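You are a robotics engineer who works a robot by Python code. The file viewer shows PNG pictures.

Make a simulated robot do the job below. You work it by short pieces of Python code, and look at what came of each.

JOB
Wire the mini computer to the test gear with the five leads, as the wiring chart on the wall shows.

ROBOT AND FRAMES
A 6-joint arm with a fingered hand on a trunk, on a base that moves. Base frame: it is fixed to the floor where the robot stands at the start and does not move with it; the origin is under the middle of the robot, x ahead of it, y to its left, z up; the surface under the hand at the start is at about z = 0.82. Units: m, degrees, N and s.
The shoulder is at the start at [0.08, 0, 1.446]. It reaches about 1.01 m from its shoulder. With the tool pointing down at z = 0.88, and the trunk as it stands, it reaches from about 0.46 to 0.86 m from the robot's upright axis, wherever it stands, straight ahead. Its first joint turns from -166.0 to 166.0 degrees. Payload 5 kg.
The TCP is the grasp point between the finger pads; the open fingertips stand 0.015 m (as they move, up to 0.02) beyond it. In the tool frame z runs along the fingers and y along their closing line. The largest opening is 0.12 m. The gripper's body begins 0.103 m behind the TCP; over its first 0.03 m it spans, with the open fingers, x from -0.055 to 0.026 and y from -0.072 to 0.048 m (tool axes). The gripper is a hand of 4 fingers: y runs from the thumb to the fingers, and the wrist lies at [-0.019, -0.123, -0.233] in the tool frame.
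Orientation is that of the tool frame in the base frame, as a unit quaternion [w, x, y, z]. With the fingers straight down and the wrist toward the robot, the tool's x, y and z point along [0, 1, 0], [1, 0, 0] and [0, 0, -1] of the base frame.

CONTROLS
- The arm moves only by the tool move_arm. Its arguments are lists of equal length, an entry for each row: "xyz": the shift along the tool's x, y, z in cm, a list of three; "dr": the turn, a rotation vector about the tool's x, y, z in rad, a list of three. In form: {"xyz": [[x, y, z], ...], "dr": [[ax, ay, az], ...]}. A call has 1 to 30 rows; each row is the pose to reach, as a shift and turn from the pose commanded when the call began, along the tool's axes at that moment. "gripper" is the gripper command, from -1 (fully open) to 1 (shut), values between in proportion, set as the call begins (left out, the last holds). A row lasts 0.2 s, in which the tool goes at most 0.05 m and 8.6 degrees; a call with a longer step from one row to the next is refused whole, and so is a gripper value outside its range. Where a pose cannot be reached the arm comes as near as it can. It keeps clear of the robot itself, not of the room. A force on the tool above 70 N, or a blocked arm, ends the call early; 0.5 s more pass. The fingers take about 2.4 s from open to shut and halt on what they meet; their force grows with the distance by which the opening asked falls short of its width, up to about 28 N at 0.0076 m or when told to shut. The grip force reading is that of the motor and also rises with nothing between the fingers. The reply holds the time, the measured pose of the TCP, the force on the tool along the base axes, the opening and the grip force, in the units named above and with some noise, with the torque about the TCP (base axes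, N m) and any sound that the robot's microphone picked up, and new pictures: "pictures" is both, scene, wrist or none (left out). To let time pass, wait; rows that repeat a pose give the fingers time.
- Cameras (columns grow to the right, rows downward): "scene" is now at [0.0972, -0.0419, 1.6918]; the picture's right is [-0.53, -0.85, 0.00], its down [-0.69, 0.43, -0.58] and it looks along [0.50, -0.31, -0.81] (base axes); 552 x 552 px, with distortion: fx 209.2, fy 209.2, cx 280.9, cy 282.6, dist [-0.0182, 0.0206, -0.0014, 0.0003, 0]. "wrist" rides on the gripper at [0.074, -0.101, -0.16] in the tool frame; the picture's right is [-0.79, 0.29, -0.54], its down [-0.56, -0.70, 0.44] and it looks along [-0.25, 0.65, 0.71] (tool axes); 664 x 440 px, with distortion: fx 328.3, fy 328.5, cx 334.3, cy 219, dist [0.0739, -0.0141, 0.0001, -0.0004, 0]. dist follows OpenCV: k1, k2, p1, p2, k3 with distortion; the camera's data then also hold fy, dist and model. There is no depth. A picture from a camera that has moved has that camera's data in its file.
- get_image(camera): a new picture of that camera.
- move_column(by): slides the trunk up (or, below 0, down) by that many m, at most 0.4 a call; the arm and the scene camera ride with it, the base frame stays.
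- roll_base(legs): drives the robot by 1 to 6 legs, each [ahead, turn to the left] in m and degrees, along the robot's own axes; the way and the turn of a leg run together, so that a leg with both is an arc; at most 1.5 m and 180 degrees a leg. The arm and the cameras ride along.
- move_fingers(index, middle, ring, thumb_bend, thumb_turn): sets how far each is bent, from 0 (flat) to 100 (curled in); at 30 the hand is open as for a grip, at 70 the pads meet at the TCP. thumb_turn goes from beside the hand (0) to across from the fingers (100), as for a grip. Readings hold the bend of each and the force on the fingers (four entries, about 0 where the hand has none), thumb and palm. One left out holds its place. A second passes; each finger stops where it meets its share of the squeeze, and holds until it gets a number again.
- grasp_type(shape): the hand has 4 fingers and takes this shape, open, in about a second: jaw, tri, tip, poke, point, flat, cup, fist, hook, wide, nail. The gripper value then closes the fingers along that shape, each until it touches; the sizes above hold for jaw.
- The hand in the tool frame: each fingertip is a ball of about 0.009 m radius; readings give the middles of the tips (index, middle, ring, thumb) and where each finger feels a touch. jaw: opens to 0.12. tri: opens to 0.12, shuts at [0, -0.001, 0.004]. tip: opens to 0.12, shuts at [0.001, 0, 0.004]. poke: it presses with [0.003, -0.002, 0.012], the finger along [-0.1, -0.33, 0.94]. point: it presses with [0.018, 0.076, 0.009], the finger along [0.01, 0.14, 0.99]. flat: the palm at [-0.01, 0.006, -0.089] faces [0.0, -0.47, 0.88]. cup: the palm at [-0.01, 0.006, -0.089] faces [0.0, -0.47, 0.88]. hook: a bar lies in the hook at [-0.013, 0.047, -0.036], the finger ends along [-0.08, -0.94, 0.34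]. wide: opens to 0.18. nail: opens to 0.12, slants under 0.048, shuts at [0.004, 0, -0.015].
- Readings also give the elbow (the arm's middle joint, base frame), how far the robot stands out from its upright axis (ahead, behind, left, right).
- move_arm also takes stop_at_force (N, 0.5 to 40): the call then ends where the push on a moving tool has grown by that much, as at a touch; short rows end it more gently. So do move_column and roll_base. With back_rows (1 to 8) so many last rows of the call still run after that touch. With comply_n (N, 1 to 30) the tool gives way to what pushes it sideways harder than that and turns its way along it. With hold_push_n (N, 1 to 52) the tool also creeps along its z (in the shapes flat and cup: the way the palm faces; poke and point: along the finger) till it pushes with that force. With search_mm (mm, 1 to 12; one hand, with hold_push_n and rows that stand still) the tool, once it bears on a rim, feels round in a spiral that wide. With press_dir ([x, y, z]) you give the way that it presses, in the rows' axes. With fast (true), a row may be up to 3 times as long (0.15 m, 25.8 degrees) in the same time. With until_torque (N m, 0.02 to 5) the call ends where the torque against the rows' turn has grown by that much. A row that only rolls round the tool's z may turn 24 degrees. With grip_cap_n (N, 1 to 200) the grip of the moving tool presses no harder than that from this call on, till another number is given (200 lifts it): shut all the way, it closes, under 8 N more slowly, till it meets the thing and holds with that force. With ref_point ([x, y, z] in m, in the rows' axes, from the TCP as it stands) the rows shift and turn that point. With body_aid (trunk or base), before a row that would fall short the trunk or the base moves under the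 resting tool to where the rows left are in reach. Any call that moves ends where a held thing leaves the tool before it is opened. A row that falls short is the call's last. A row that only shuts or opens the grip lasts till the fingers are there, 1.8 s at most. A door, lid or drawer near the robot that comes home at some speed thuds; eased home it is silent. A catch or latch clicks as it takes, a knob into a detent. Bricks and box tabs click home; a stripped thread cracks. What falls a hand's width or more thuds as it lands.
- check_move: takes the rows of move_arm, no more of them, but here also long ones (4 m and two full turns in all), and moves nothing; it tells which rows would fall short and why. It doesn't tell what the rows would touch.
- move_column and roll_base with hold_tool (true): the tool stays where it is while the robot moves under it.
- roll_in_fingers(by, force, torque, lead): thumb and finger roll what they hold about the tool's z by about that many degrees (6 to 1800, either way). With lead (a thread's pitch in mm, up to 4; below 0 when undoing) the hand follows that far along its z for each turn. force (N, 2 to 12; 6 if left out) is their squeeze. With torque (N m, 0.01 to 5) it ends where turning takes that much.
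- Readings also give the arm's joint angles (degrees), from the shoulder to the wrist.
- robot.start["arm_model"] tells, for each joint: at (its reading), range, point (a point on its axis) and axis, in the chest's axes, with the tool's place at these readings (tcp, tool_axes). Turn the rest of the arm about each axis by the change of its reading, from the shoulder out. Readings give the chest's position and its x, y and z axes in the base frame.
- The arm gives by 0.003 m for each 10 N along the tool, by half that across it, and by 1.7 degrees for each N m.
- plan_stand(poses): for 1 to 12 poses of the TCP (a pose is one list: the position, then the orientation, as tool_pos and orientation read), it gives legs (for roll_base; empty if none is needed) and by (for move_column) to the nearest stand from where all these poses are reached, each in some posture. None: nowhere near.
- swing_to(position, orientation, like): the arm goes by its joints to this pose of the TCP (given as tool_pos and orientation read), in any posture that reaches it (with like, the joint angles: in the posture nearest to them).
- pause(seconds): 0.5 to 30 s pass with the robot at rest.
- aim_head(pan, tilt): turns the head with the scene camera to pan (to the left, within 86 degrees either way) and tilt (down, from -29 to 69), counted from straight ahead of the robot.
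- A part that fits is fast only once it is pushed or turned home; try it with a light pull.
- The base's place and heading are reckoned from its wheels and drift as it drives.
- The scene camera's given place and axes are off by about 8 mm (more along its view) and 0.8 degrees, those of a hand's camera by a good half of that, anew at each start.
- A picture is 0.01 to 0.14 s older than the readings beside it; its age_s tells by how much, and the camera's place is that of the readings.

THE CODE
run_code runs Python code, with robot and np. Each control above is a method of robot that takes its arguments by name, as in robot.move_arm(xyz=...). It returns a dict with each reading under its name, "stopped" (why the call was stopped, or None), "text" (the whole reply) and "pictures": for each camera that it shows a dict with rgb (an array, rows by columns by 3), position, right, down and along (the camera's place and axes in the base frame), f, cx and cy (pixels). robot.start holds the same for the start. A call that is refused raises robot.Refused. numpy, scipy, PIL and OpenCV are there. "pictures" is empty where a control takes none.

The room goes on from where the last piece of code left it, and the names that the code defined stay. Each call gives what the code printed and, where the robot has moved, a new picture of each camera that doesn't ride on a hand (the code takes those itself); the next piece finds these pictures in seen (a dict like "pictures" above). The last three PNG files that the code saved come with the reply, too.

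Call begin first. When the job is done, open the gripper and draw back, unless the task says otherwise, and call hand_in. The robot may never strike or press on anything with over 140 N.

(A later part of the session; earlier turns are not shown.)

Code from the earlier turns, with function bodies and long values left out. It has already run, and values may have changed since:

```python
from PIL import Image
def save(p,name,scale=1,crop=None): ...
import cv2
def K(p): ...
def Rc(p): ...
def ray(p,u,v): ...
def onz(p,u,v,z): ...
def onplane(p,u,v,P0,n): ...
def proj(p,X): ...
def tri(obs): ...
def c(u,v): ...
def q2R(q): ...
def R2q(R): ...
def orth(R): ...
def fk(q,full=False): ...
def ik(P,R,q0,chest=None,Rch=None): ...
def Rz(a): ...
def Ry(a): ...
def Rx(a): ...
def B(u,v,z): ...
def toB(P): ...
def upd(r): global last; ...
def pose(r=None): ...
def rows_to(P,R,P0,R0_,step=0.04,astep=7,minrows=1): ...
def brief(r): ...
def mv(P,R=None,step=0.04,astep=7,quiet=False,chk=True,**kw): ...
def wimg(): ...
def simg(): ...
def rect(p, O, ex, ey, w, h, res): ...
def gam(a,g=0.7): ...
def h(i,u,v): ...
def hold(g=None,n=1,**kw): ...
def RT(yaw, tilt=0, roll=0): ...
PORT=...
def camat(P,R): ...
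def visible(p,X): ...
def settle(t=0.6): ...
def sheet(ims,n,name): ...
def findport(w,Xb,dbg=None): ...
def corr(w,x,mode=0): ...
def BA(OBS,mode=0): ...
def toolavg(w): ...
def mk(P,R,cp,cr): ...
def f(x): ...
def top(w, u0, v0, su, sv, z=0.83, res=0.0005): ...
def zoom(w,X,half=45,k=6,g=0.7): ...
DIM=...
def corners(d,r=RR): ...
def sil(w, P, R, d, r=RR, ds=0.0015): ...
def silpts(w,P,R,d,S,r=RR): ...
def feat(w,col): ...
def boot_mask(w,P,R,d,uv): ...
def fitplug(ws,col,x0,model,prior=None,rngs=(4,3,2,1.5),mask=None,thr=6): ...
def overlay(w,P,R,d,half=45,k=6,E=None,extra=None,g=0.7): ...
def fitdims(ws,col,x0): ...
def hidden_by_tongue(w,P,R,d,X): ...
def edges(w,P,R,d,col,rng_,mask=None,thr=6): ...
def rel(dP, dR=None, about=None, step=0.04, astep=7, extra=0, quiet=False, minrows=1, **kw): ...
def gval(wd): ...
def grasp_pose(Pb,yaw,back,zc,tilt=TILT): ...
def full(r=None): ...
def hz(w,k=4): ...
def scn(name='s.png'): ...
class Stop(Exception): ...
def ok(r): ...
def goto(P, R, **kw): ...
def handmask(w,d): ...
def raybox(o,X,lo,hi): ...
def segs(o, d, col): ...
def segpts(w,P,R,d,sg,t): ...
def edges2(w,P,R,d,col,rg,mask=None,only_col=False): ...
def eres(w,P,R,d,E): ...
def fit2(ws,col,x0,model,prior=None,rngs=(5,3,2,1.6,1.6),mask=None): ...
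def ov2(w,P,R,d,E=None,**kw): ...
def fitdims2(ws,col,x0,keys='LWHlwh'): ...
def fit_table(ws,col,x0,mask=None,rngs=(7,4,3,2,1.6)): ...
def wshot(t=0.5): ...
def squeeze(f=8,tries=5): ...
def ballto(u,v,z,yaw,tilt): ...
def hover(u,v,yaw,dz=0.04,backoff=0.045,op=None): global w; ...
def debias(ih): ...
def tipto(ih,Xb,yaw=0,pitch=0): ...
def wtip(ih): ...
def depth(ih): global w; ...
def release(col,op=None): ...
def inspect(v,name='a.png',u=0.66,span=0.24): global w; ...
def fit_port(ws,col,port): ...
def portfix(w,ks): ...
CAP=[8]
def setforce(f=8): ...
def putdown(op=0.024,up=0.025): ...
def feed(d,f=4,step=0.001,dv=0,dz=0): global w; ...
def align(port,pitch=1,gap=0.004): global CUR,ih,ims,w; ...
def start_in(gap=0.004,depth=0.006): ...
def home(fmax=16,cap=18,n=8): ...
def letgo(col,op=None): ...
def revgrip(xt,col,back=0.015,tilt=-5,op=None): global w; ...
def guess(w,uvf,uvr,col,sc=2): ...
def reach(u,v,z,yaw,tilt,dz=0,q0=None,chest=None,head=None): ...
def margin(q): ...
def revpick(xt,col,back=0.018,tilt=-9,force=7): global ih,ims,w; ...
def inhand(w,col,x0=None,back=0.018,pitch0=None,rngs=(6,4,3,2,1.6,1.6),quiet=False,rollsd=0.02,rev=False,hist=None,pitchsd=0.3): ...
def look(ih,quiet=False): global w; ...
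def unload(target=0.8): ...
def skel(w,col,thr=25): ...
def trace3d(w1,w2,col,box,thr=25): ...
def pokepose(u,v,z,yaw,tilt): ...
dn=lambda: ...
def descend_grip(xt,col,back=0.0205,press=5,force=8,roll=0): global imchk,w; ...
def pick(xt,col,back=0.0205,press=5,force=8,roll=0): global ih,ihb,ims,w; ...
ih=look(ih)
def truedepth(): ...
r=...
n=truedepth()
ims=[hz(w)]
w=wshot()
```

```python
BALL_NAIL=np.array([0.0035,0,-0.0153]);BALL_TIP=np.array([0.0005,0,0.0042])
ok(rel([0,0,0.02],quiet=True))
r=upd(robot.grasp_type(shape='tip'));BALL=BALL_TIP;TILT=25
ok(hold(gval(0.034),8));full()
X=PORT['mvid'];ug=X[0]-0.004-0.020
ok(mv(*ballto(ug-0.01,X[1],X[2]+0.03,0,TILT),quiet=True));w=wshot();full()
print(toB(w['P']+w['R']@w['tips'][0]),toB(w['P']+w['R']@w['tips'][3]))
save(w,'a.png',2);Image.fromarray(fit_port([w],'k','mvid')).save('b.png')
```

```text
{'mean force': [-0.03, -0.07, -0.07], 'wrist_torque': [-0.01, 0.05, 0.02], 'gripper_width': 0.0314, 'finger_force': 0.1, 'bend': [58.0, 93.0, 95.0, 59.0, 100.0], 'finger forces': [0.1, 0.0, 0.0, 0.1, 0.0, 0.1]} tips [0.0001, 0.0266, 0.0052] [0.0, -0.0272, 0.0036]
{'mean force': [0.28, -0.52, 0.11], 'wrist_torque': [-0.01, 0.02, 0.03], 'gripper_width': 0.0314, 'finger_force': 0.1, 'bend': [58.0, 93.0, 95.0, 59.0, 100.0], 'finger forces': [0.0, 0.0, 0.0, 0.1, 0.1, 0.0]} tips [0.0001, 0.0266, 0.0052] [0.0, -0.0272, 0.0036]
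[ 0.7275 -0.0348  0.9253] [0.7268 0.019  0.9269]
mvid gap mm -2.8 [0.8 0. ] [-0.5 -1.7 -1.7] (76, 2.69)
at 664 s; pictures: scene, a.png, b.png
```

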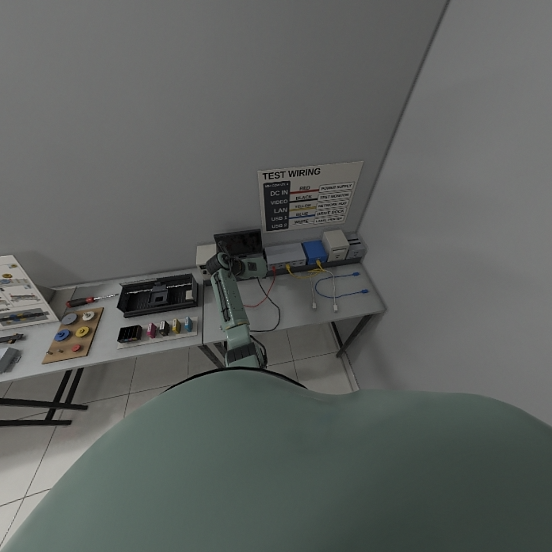

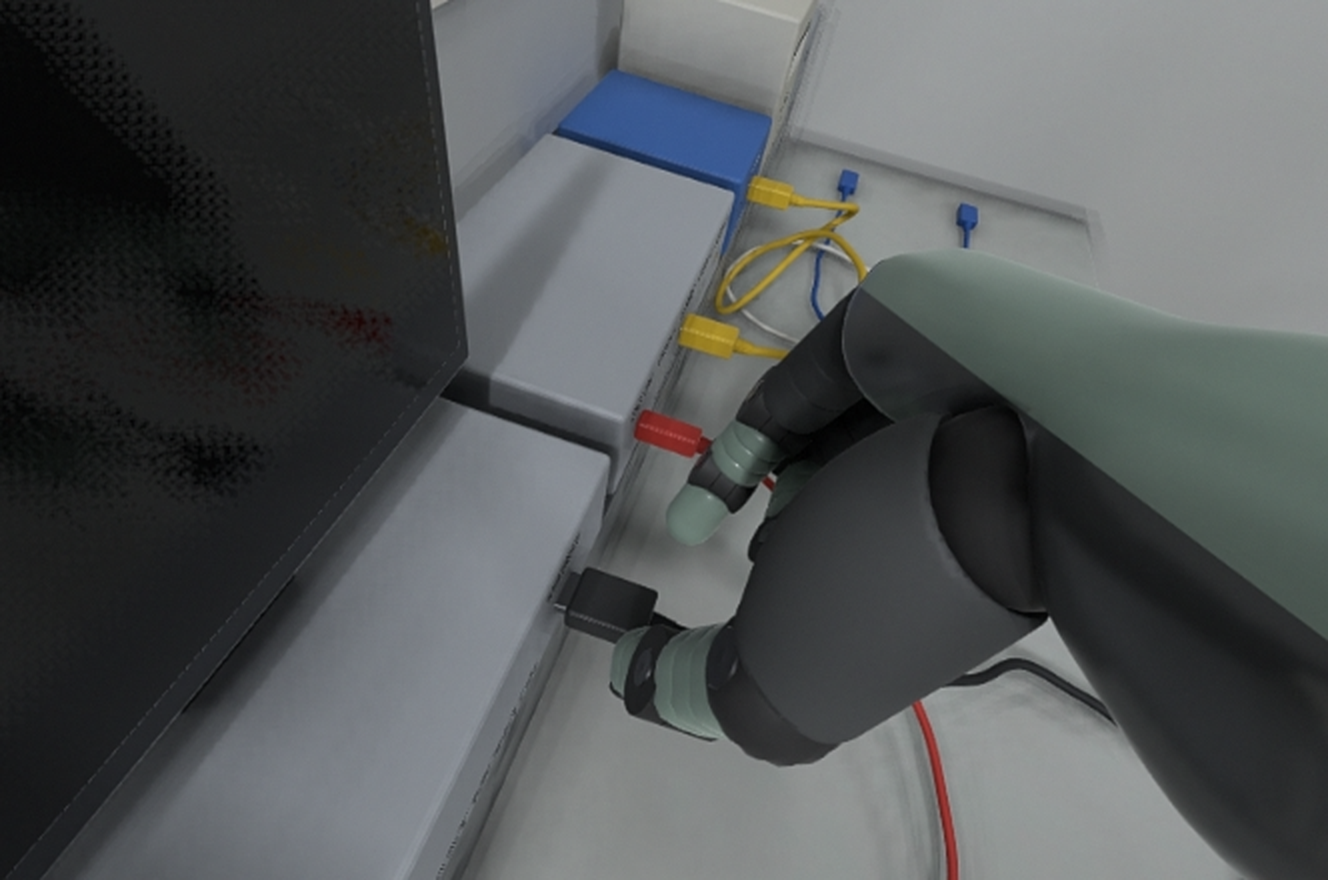

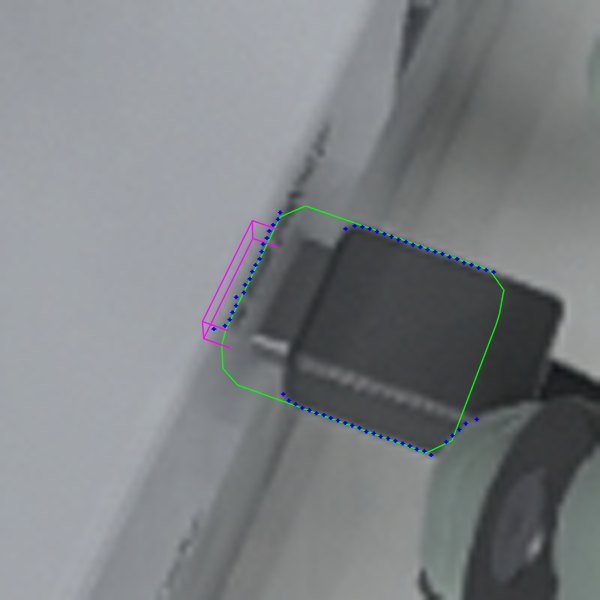

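```python
CUR='mvid'
ok(hold(gval(0.027),3))
ok(goto(*ballto(ug,X[1]+0.0003,X[2]+0.012,0,TILT),step=0.008,stop_at_force=3,quiet=True));w=wshot()
ok(goto(*ballto(ug,X[1]+0.0003,X[2]+0.0012,0,TILT),step=0.004,stop_at_force=3,quiet=True));w=wshot()
print(toB(w['P']+w['R']@w['tips'][0]),toB(w['P']+w['R']@w['tips'][3]));full()
ims=[hz(w)]
CAP[0]=7
hold(1.0,7,grip_cap_n=7);w=wshot();full();ims.append(hz(w))
print(toB(w['P']+w['R']@w['tips'][0]),toB(w['P']+w['R']@w['tips'][3]))
ih=inhand(w,'k',back=0.020);ims.append(cv2.resize(ih['im'],(600,520)))
sheet(ims,2,'a.png')
```

```text
[ 0.739  -0.0311  0.8944] [0.7376 0.0153 0.8961]
{'mean force': [0.58, -0.05, 0.27], 'wrist_torque': [-0.06, 0.01, -0.03], 'gripper_width': 0.0254, 'finger_force': 0.1, 'bend': [61.0, 93.0, 95.0, 62.0, 100.0], 'finger forces': [0.0, 0.1, 0.0, 0.0, 0.0, 0.0]} tips [0.0004, 0.022, 0.0058] [-0.0001, -0.0244, 0.0034]
{'mean force': [-0.39, -0.5, -0.08], 'wrist_torque': [0.04, -0.01, 0.0], 'gripper_width': 0.0175, 'finger_force': 7.2, 'bend': [64.0, 100.0, 100.0, 64.0, 100.0], 'finger forces': [5.6, 0.1, 0.0, 0.0, 5.1, 0.1], 'touch': [[0.0014, 0.0107, 0.0054], None, None, [0.0009, -0.0092, 0.0032]]} tips [0.0012, 0.0171, 0.0048] [-0.0004, -0.0171, 0.0031]
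[ 0.7393 -0.0263  0.8956] [0.7372 0.0079 0.8962]
in hand [-0.3  0.2  5.9] ypr [  2.3 -24.8  -0. ] e 2.7 sc -0.003 sd [0.3 0.6 1. ] (98, 0.76) | world mid [ 0.7385 -0.0094  0.8939] tip [ 0.7677 -0.0082  0.8939] ypr [ 2.3  0.1 -0.4]
at 671 s; pictures: scene, a.png
```

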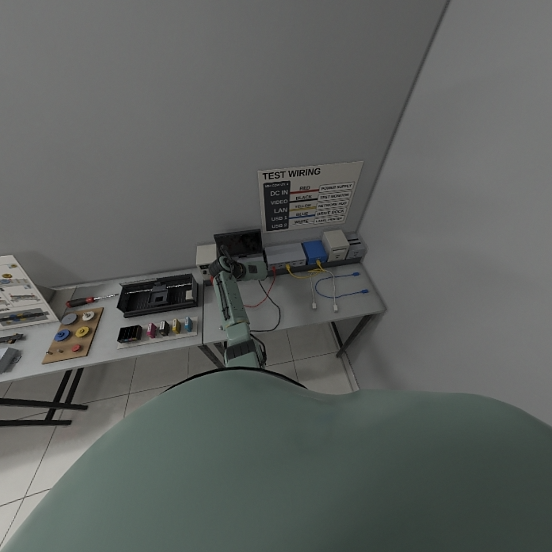

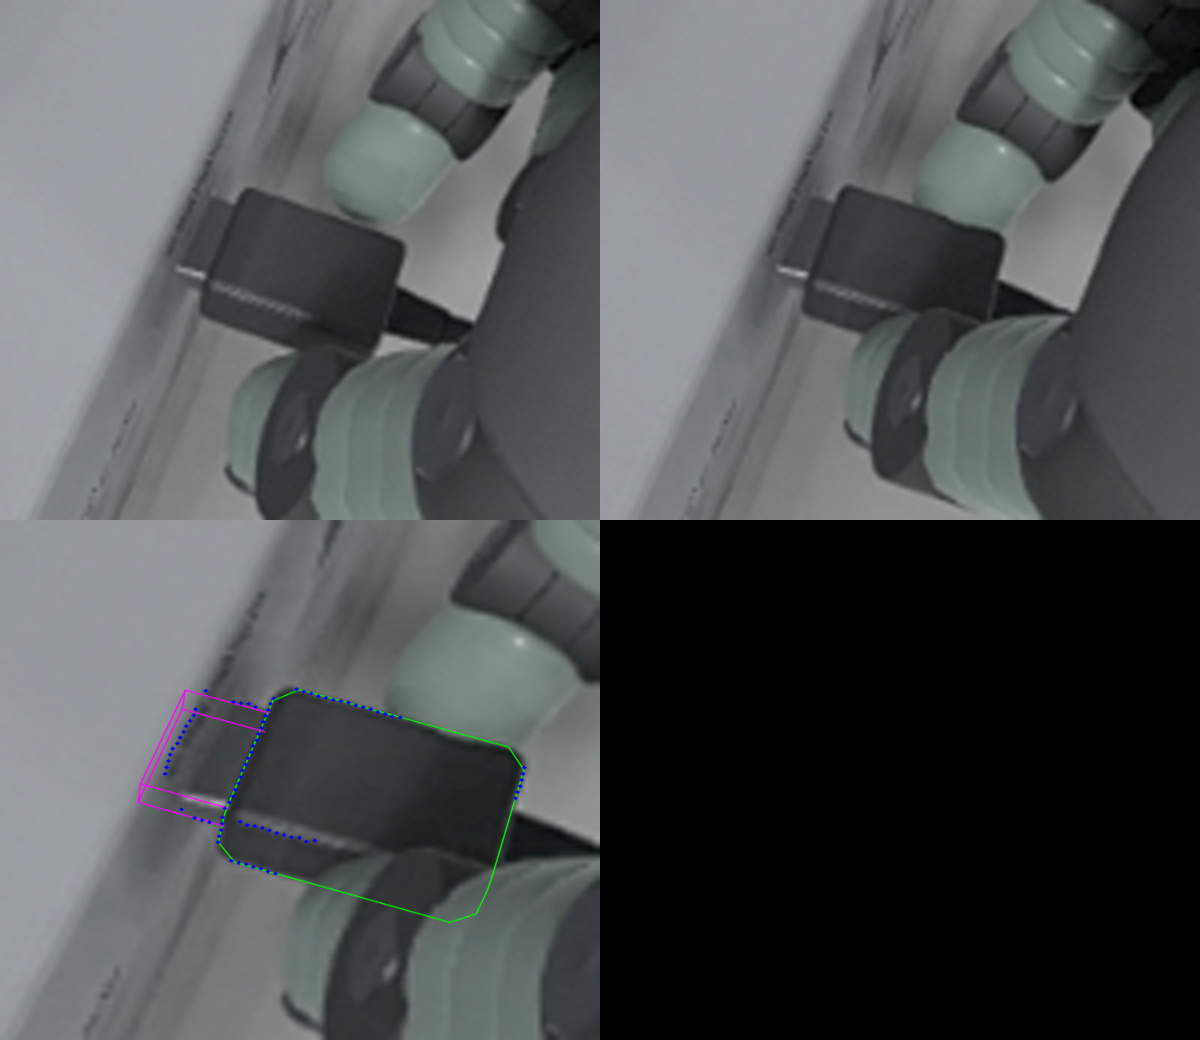

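```python
hold(1.0,4,grip_cap_n=14);CAP[0]=14;w=wshot();full()
Pk0,Rk0=w['P'].copy(),w['R'].copy();ih0=inhand(w,'k',ih['x'],back=0.020);ih=ih0;ims=[hz(w)]
for i in range(4):
    r=feed(-0.0025,12)
ims.append(hz(w));full()
ih=look(ih);ims.append(cv2.resize(ih['im'],(600,520)))
sheet(ims,2,'a.png')
```

```text
{'mean force': [-0.09, -0.68, -0.06], 'wrist_torque': [-0.02, 0.0, -0.04], 'gripper_width': 0.0178, 'finger_force': 13.8, 'bend': [64.0, 100.0, 100.0, 65.0, 100.0], 'finger forces': [12.7, 0.1, 0.0, 0.0, 12.2, 0.0], 'touch': [[0.0001, 0.0112, 0.005], None, None, [-0.0007, -0.0087, 0.003]]} tips [0.0012, 0.0171, 0.0048] [-0.0004, -0.0171, 0.0031]
in hand [-0.3  0.2  5.4] ypr [  2.3 -25.2   0.1] e 2.7 sc -0.003 sd [0.3 0.7 1. ] (99, 0.83) | world mid [ 0.7384 -0.0095  0.895 ] tip [ 0.7677 -0.0084  0.8949] ypr [ 2.3 -0.3 -0.3]
feed -2.5 F [ 3.8  0.7 -0.1] T [-0.01 -0.01  0.05] ff [12.2, 0.0, 0.0, 0.1, 12.5, 0.1] tip [ 4.8  0.4 -1.1] []
feed -2.5 F [-0.3  0.1 -0.1] T [-0.03 -0.    0.  ] ff [12.5, 0.0, 0.0, 0.0, 12.5, 0.0] tip [-0.7 -0.2 -0.3] []
feed -2.5 F [-0.   0.2 -0.2] T [ 0.01 -0.02 -0.03] ff [12.5, 0.0, 0.0, 0.1, 12.6, 0.0] tip [-2.6 -0.1 -0.1] []
feed -2.5 F [ 0.   0.1 -0.3] T [ 0.01 -0.02  0.  ] ff [12.5, 0.0, 0.1, 0.0, 12.6, 0.0] tip [-4.9  0.6 -0.7] []
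{'mean force': [0.05, 0.11, -0.3], 'wrist_torque': [0.0, -0.02, 0.0], 'gripper_width': 0.0175, 'finger_force': 13.5, 'bend': [64.0, 100.0, 100.0, 65.0, 100.0], 'finger forces': [12.5, 0.0, 0.1, 0.0, 12.6, 0.0], 'touch': [[0.0011, 0.0108, 0.0035], None, None, [0.0007, -0.0091, 0.0031]]} tips [0.0016, 0.0169, 0.0033] [-0.0007, -0.0173, 0.0034]
in hand [-0.4  0.1  5.2] ypr [  3.8 -23.9   0.1] e 3.3 sc -0.003 sd [0.2 0.6 1.1] (104, 0.68) | world mid [ 0.7283 -0.0094  0.8947] tip [ 0.7575 -0.0075  0.8952] ypr [ 3.8  0.9 -0.3]
at 679 s; pictures: scene, a.png
```

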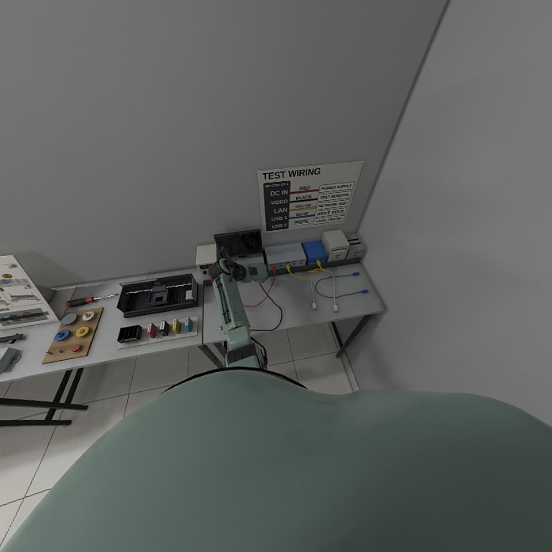

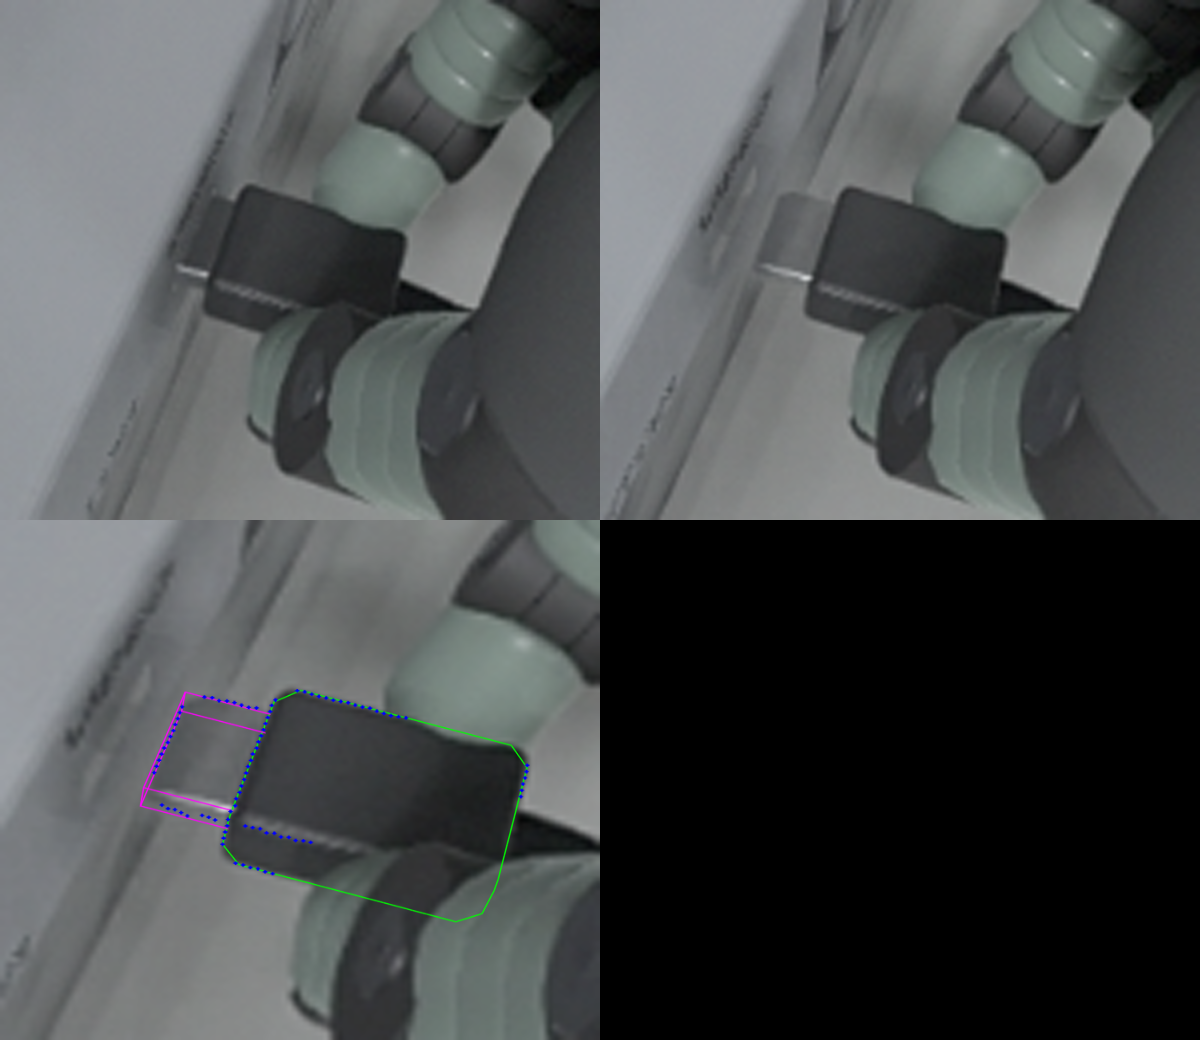

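```python
ok(rel(B(-0.025,0,0.0),step=0.01,quiet=True))
ok(rel(B(0,0,0.035),step=0.015,quiet=True))
ok(rel(B(0,-0.12,0),step=0.015,stop_at_force=4,quiet=True))
ih=look(ih);CUR='vid';X=PORT[CUR]
ok(goto(*tipto(ih,X-[0.028,0,-0.012],yaw=1),step=0.008,stop_at_force=3,quiet=True));ih=look(ih);full()
print(portfix(w,['vid','usb1','usb2']))
save(w,'a.png',2);Image.fromarray(ih['im']).save('b.png')
```

```text
in hand [0.8 0.2 4.9] ypr [  2.1 -23.4   0.2] e 2.5 sc 0.003 sd [0.2 0.6 1. ] (90, 0.71) | world mid [ 0.7034 -0.1293  0.9303] tip [ 0.7327 -0.1282  0.9311] ypr [ 2.1  1.4 -0.2]
in hand [0.7 0.3 5.1] ypr [  2.1 -23.1  -0.1] e 2.1 sc 0.001 sd [0.2 0.6 1. ] (90, 0.55) | world mid [ 0.7047 -0.1292  0.9074] tip [ 0.734  -0.1287  0.9078] ypr [ 1.1  0.7 -0.3]
{'mean force': [-0.1, -0.29, -0.11], 'wrist_torque': [0.02, -0.02, 0.02], 'gripper_width': 0.0168, 'finger_force': 14.0, 'bend': [64.0, 100.0, 100.0, 65.0, 100.0], 'finger forces': [12.0, 0.0, 0.0, 0.0, 12.0, 0.0], 'touch': [[0.0021, 0.0107, 0.0043], None, None, [0.0005, -0.0081, 0.003]]} tips [0.0016, 0.0164, 0.0055] [0.0011, -0.0159, 0.0023]
{'vid': array([2.3, 2.2]), 'usb1': array([3.2, 2. ]), 'usb2': array([2.7, 2.4])}
at 689 s; pictures: scene, a.png, b.png
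```

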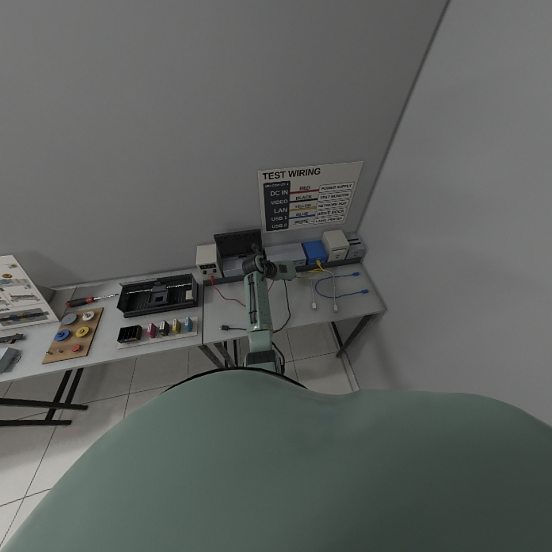

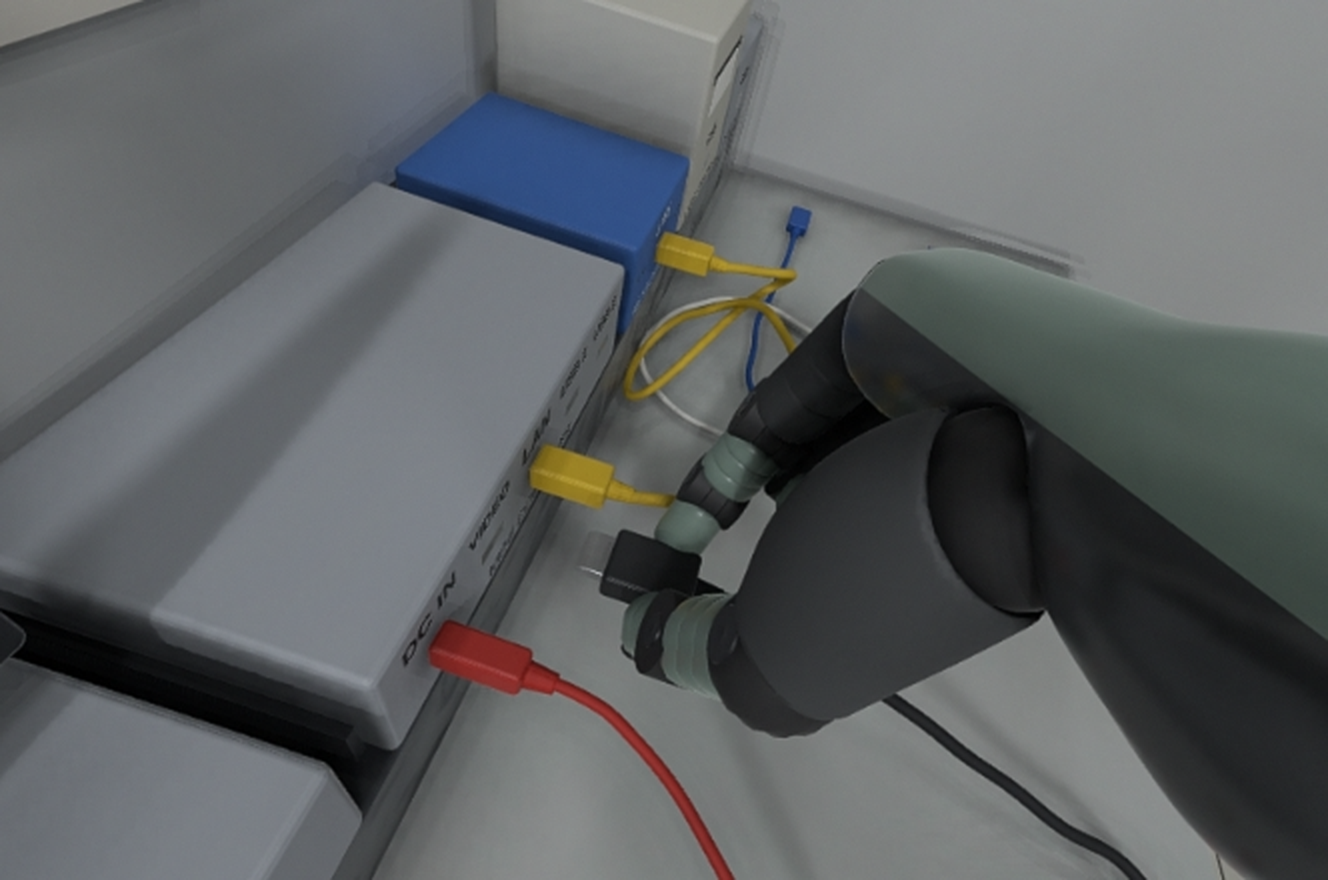

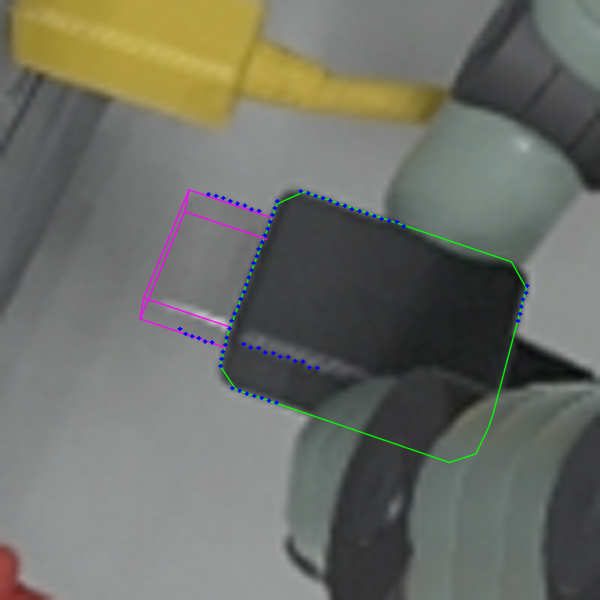

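```python
ok(goto(*tipto(ih,X-[0.014,0,0],yaw=1,pitch=0.5),step=0.005,stop_at_force=3,quiet=True));ih=look(ih);ims=[cv2.resize(ih['im'],(600,520))]
ok(goto(*tipto(ih,X-[0.004,0,0],yaw=1,pitch=0.5),step=0.003,stop_at_force=3,quiet=True));w=wshot()
e=X-wtip(ih);print('tip err',(-e*1000).round(1));full()
if np.abs(e[1:]).max()>0.0007:
    ok(rel(B(0,e[1]*.8,e[2]*.8),quiet=True));w=wshot();print('tip err',((wtip(ih)-X)*1000).round(1))
ims.append(hz(w))
print(start_in(0.004,0.005));truedepth()
sheet(ims,2,'a.png');save(w,'b.png',2)
```

```text
in hand [0.7 0.3 5.3] ypr [  2.1 -23.   -0.1] e 1.7 sc 0.0 sd [0.2 0.6 1. ] (84, 0.61) | world mid [ 0.7204 -0.1309  0.8951] tip [ 0.7497 -0.1303  0.8953] ypr [ 1.1  0.4 -0.1]
tip err [-5.5 -0.3 -1.3]
{'mean force': [0.17, -0.12, -0.1], 'wrist_torque': [-0.01, 0.01, -0.02], 'gripper_width': 0.0168, 'finger_force': 13.4, 'bend': [64.0, 100.0, 100.0, 65.0, 100.0], 'finger forces': [12.0, 0.1, 0.1, 0.0, 12.1, 0.0], 'touch': [[0.0019, 0.0105, 0.0042], None, None, [0.0017, -0.0093, 0.0027]]} tips [0.0016, 0.0164, 0.0055] [0.0011, -0.0159, 0.0023]
tip err [-5.7 -0.8  0.6]
feed 4.0 F [-0.5 -0.3 -0.2] T [ 0.01  0.04 -0.01] ff [12.0, 0.0, 0.0, 0.1, 12.1, 0.0] tip [-0.2  0.3  0. ] []
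feed 2.5 F [-0.3  0.9 -0.3] T [ 0.    0.   -0.03] ff [13.5, 0.1, 0.0, 0.0, 12.6, 0.1] tip [ 1.9 -0.2  0.4] []
feed 2.5 F [-2.6  1.5  0.3] T [-0.04 -0.01 -0.03] ff [15.0, 0.0, 0.1, 0.0, 13.0, 0.0] tip [ 1.7  0.9 -0.4] []
True
gap to face mm 7.9 of 9.299999999999999
at 697 s; pictures: scene, a.png, b.png
```

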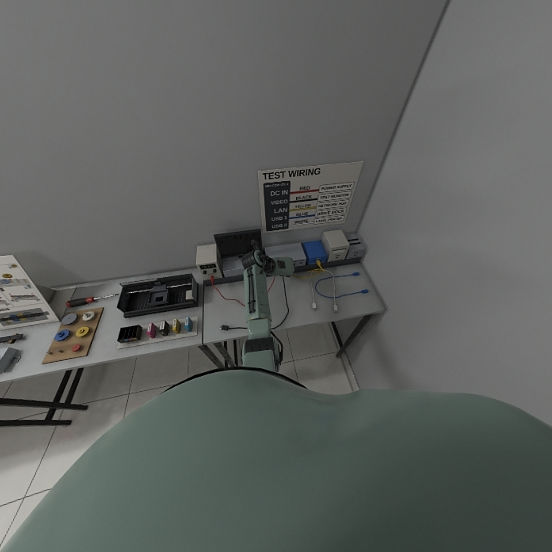

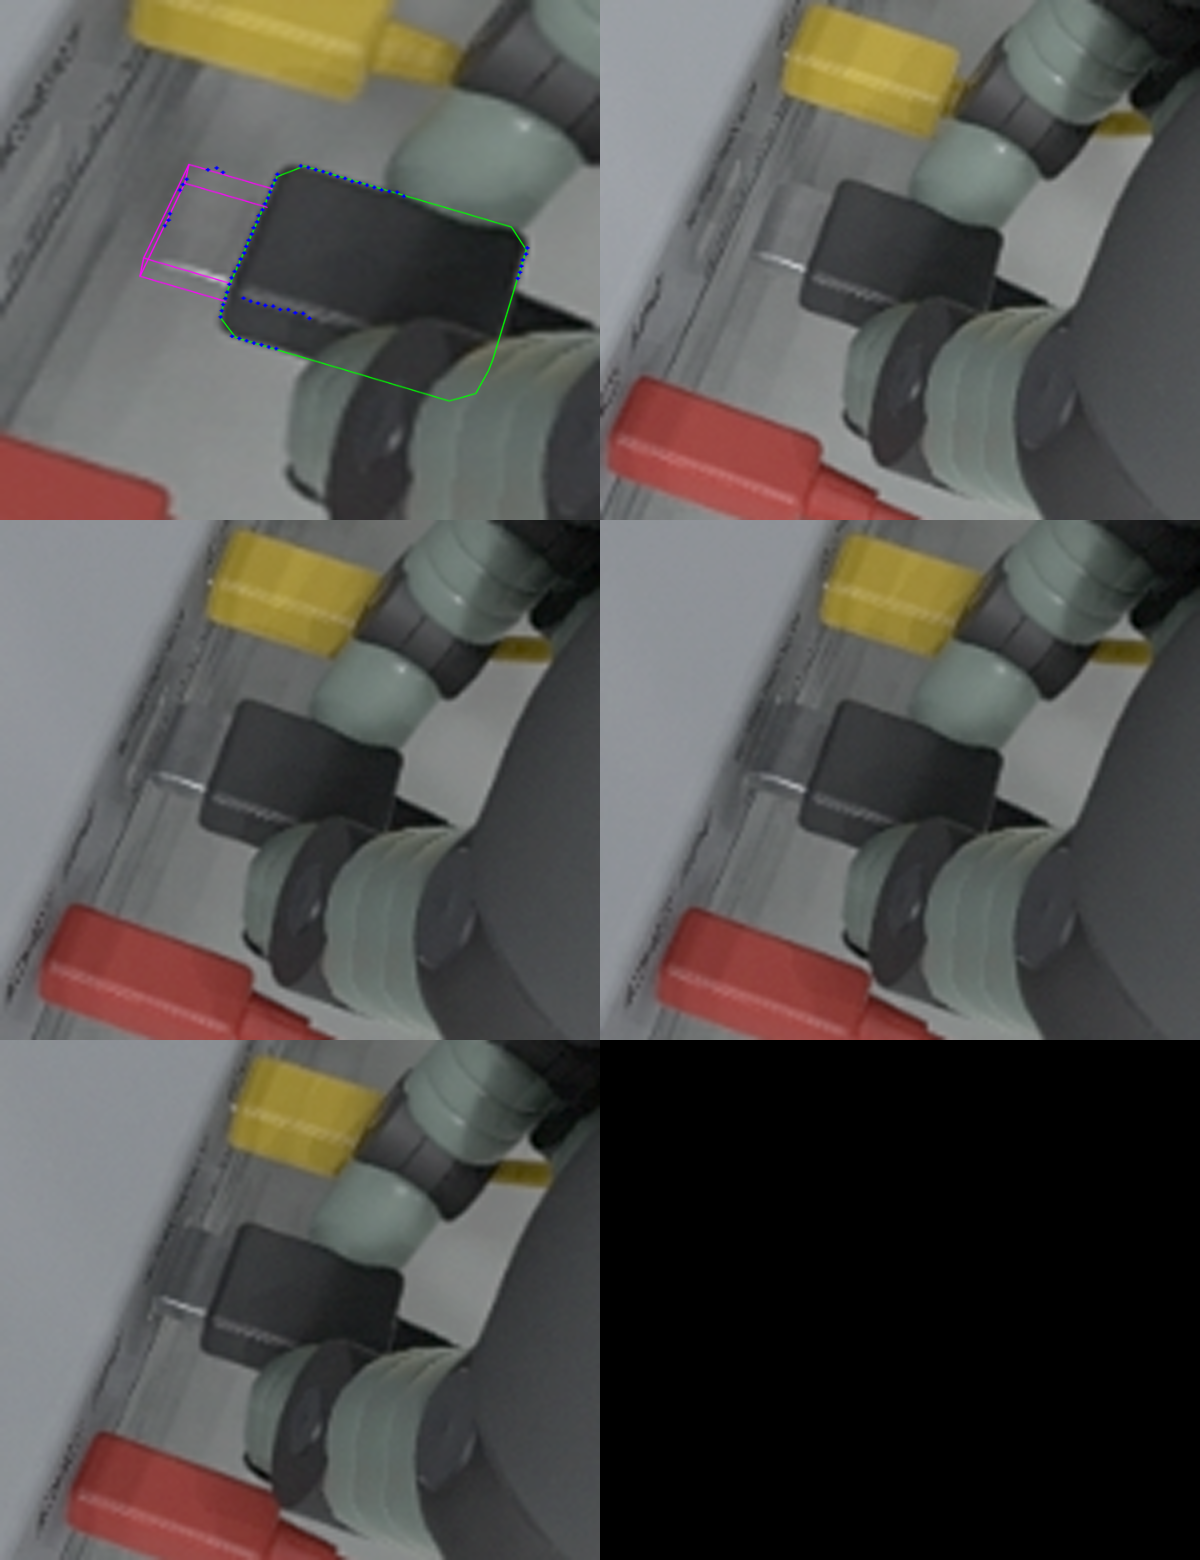

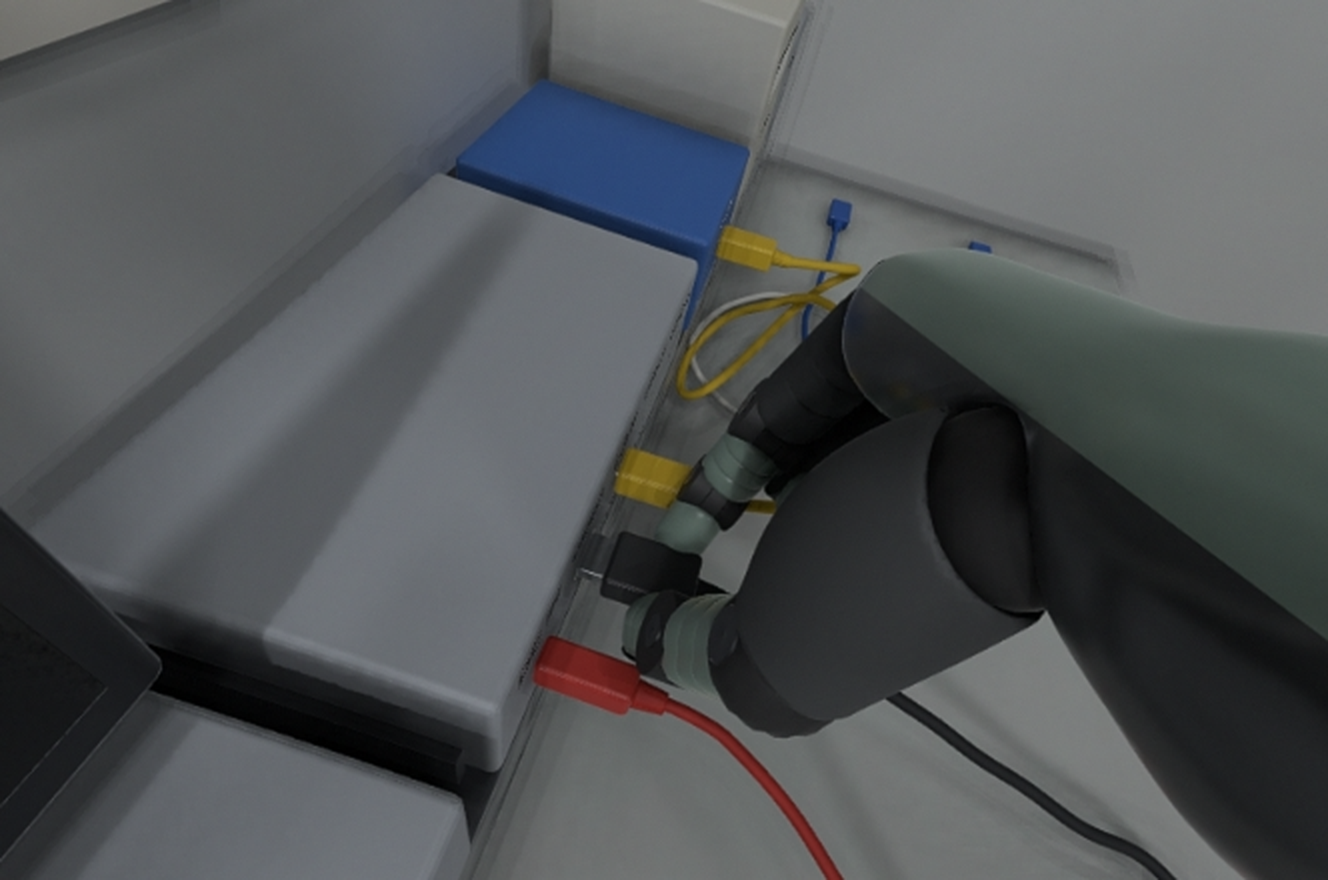

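```python
ims=[]
r=feed(0.001,4,dv=0.0008);full()
for i in range(3):
    r=feed(0.002,5);ims.append(hz(w))
    if r['snap'] or r['F'][0]<-11: break
full();truedepth()
sheet(ims,2,'a.png')
```

```text
feed 1.0 F [-3.7  0.1  1.2] T [-0.04  0.   -0.02] ff [15.2, 0.1, 0.0, 0.0, 13.6, 0.0] tip [4.1 0.5 0.3] []
{'mean force': [-3.44, 1.43, 1.16], 'wrist_torque': [-0.04, 0.02, -0.02], 'gripper_width': 0.0167, 'finger_force': 14.3, 'bend': [64.0, 100.0, 100.0, 65.0, 100.0], 'finger forces': [15.2, 0.1, 0.0, 0.0, 13.6, 0.0], 'touch': [[0.0009, 0.0131, 0.004], None, None, [0.0009, -0.0101, 0.0027]]} tips [0.0016, 0.0164, 0.0055] [0.0002, -0.016, 0.0027]
feed 2.0 F [-5.8  0.2  1.5] T [-0.04  0.03 -0.08] ff [16.1, 0.0, 0.0, 0.0, 13.2, 0.0] tip [4.8 0.7 0.4] []
feed 2.0 F [-7.5  0.8  1. ] T [-0.06  0.05 -0.03] ff [16.7, 0.0, 0.0, 0.0, 12.7, 0.0] tip [5.4 0.7 0.7] []
feed 2.0 F [-9.1 -0.7  1.2] T [-0.05  0.05 -0.05] ff [15.3, 0.0, 0.0, 0.0, 12.1, 0.0] tip [7.5 0.1 0.8] []
{'mean force': [-8.68, 2.7, 1.15], 'wrist_torque': [-0.03, 0.07, -0.05], 'gripper_width': 0.0168, 'finger_force': 13.6, 'bend': [64.0, 100.0, 100.0, 65.0, 100.0], 'finger forces': [15.3, 0.0, 0.0, 0.0, 12.1, 0.0], 'touch': [[0.0016, 0.0121, 0.0042], None, None, [0.0011, -0.0091, 0.0026]]} tips [0.0016, 0.0164, 0.0055] [0.0003, -0.0158, 0.0029]
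gap to face mm 3.6 of 9.299999999999999
at 702 s; pictures: scene, a.png
```

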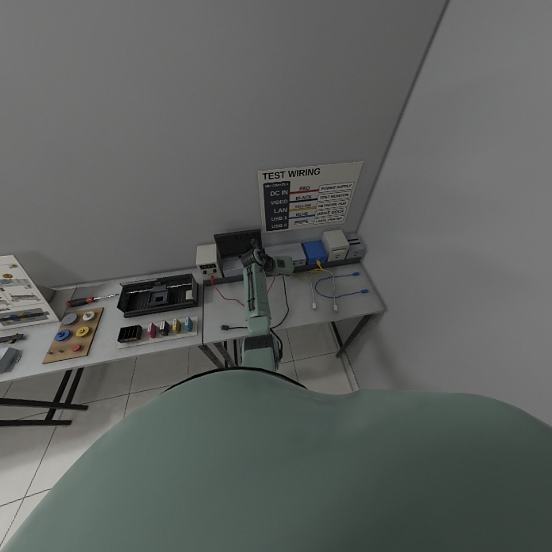

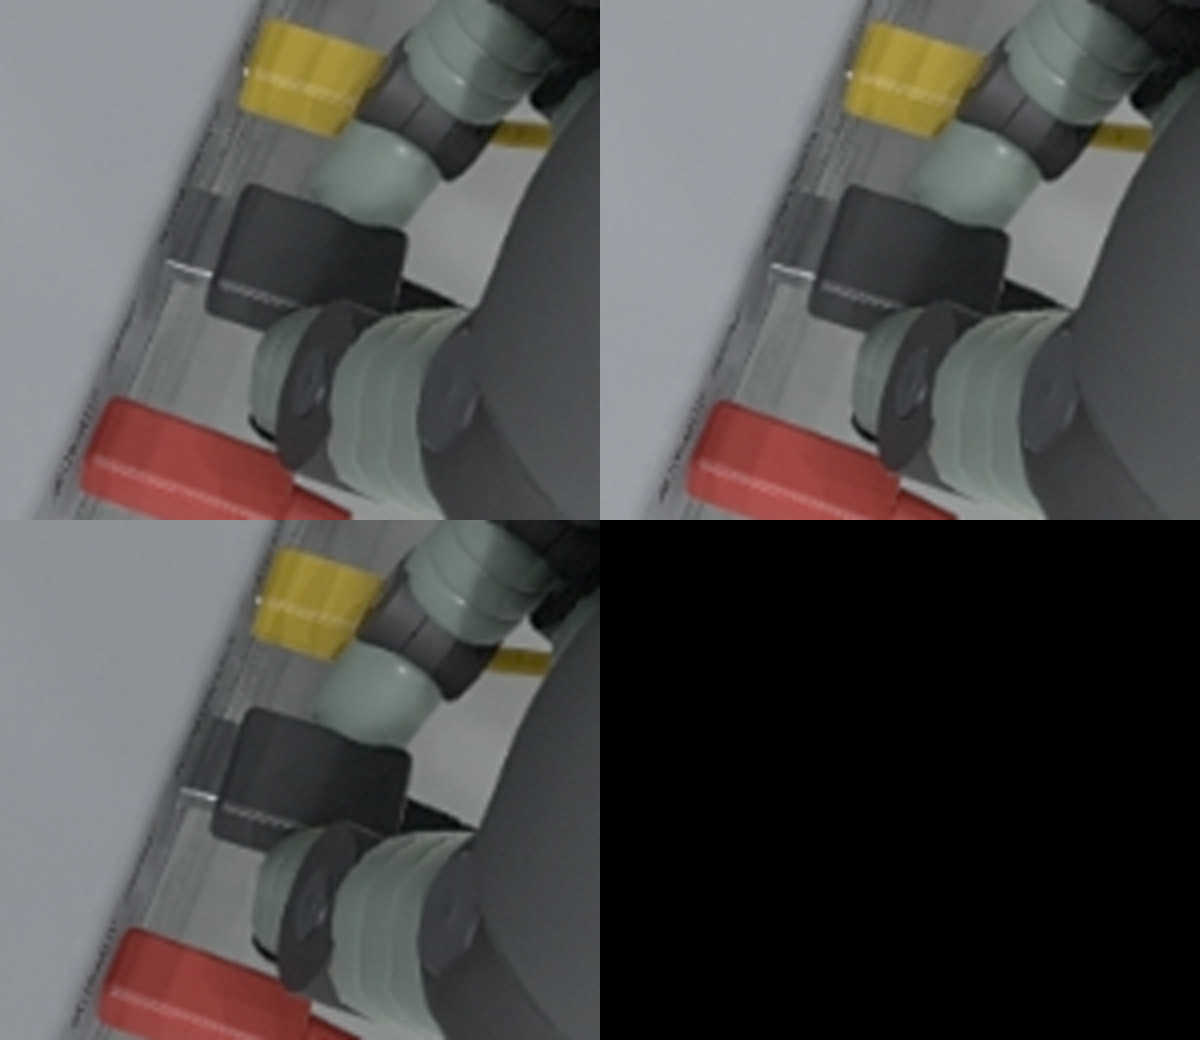

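```python
ims=[]
hold(1.0,2,grip_cap_n=18)
for i in range(6):
    r=feed(0.002,6);ims.append(hz(w))
    if r['snap'] or r['F'][0]<-18: break
full();truedepth()
sheet(ims,2,'a.png')
```

```text
feed 2.0 F [-10.5  -0.6   0.9] T [-0.02  0.03 -0.06] ff [18.6, 0.0, 0.0, 0.1, 16.1, 0.0] tip [8.4 0.4 1.2] []
feed 2.0 F [-13.    0.    2.2] T [-0.09  0.05 -0.07] ff [20.6, 0.1, 0.0, 0.1, 16.6, 0.1] tip [8.9 0.4 0.5] []
feed 2.0 F [-10.2  -0.2   1.6] T [-0.04  0.05 -0.05] ff [20.3, 0.0, 0.0, 0.0, 17.8, 0.0] tip [12.5  0.7  0.2] ['heard: snap']
{'mean force': [-9.57, 3.57, 1.62], 'wrist_torque': [-0.02, 0.06, -0.05], 'gripper_width': 0.0173, 'finger_force': 17.8, 'bend': [64.0, 100.0, 100.0, 65.0, 100.0], 'finger forces': [20.3, 0.0, 0.0, 0.0, 17.8, 0.0], 'touch': [[0.0008, 0.0132, 0.0044], None, None, [-0.0002, -0.0097, 0.0027]]} tips [0.0016, 0.0164, 0.0055] [0.0003, -0.0157, 0.0023]
gap to face mm -3.2 of 9.299999999999999
at 706 s; pictures: scene, a.png
```

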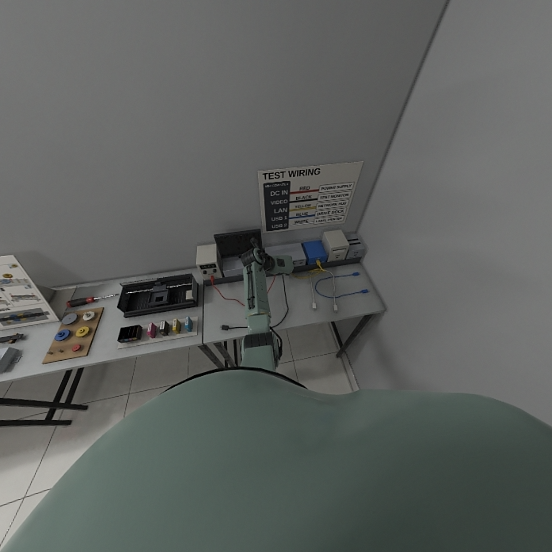

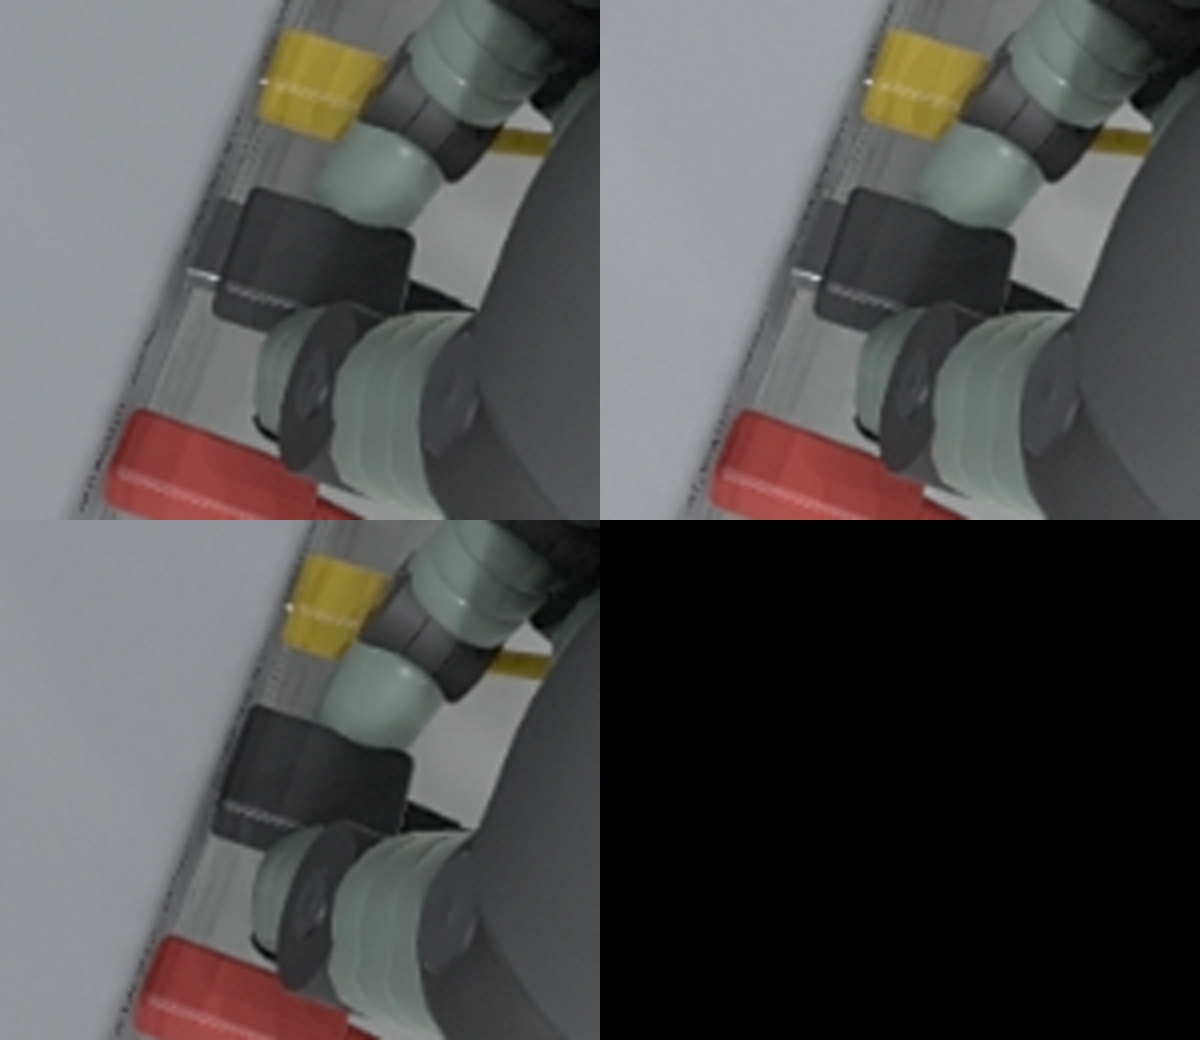

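```python
ims=[]
r=feed(0.001,6)
unload();ims.append(hz(w))
hold(1.0,3,grip_cap_n=6);settle();full()
r=rel(B(0,0.0012,0),gripper=gval(0.0215),extra=3,quiet=True);w=wshot();full();ims.append(hz(w))
sheet(ims,2,'a.png')
```

```text
feed 1.0 F [-11.6   1.2   1.3] T [-0.04  0.08 -0.04] ff [19.2, 0.0, 0.1, 0.0, 18.1, 0.0] tip [12.5  0.7  0.1] []
feed -4.0 F [-5.7 -0.2  0.7] T [-0.04  0.03  0.02] ff [17.6, 0.1, 0.1, 0.1, 18.2, 0.1] tip [11.7  0.5  0.4] []
feed -2.6 F [-1.9 -0.2 -0.5] T [0.01 0.   0.07] ff [16.6, 0.0, 0.0, 0.1, 18.0, 0.0] tip [10.7  0.2 -0.2] []
feed -1.1 F [ 2.1 -0.5 -0. ] T [ 0.02 -0.01  0.07] ff [16.3, 0.0, 0.1, 0.0, 18.6, 0.1] tip [10.8  1.3 -0. ] []
{'mean force': [2.13, -1.81, 1.26], 'wrist_torque': [-0.04, -0.04, -0.01], 'gripper_width': 0.0178, 'finger_force': 6.1, 'bend': [64.0, 100.0, 100.0, 64.0, 100.0], 'finger forces': [8.2, 0.1, 0.0, 0.0, 8.8, 0.0], 'touch': [[0.0026, 0.0147, 0.0033], None, None, [0.0012, -0.0151, 0.0017]]} tips [0.0024, 0.0173, 0.0045] [0.0003, -0.0169, 0.0031]
{'mean force': [0.93, -1.62, 1.59], 'wrist_torque': [-0.02, 0.01, 0.02], 'gripper_width': 0.0228, 'finger_force': 5.5, 'bend': [64.0, 95.0, 97.0, 63.0, 100.0], 'finger forces': [4.2, 0.0, 0.1, 0.0, 3.1, 0.0], 'touch': [[0.0017, 0.0147, 0.0024], None, None, [0.0008, -0.0129, 0.0032]]} tips [0.0015, 0.0188, 0.0044] [0.0004, -0.0167, 0.0039]
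at 714 s; pictures: scene, a.png
```

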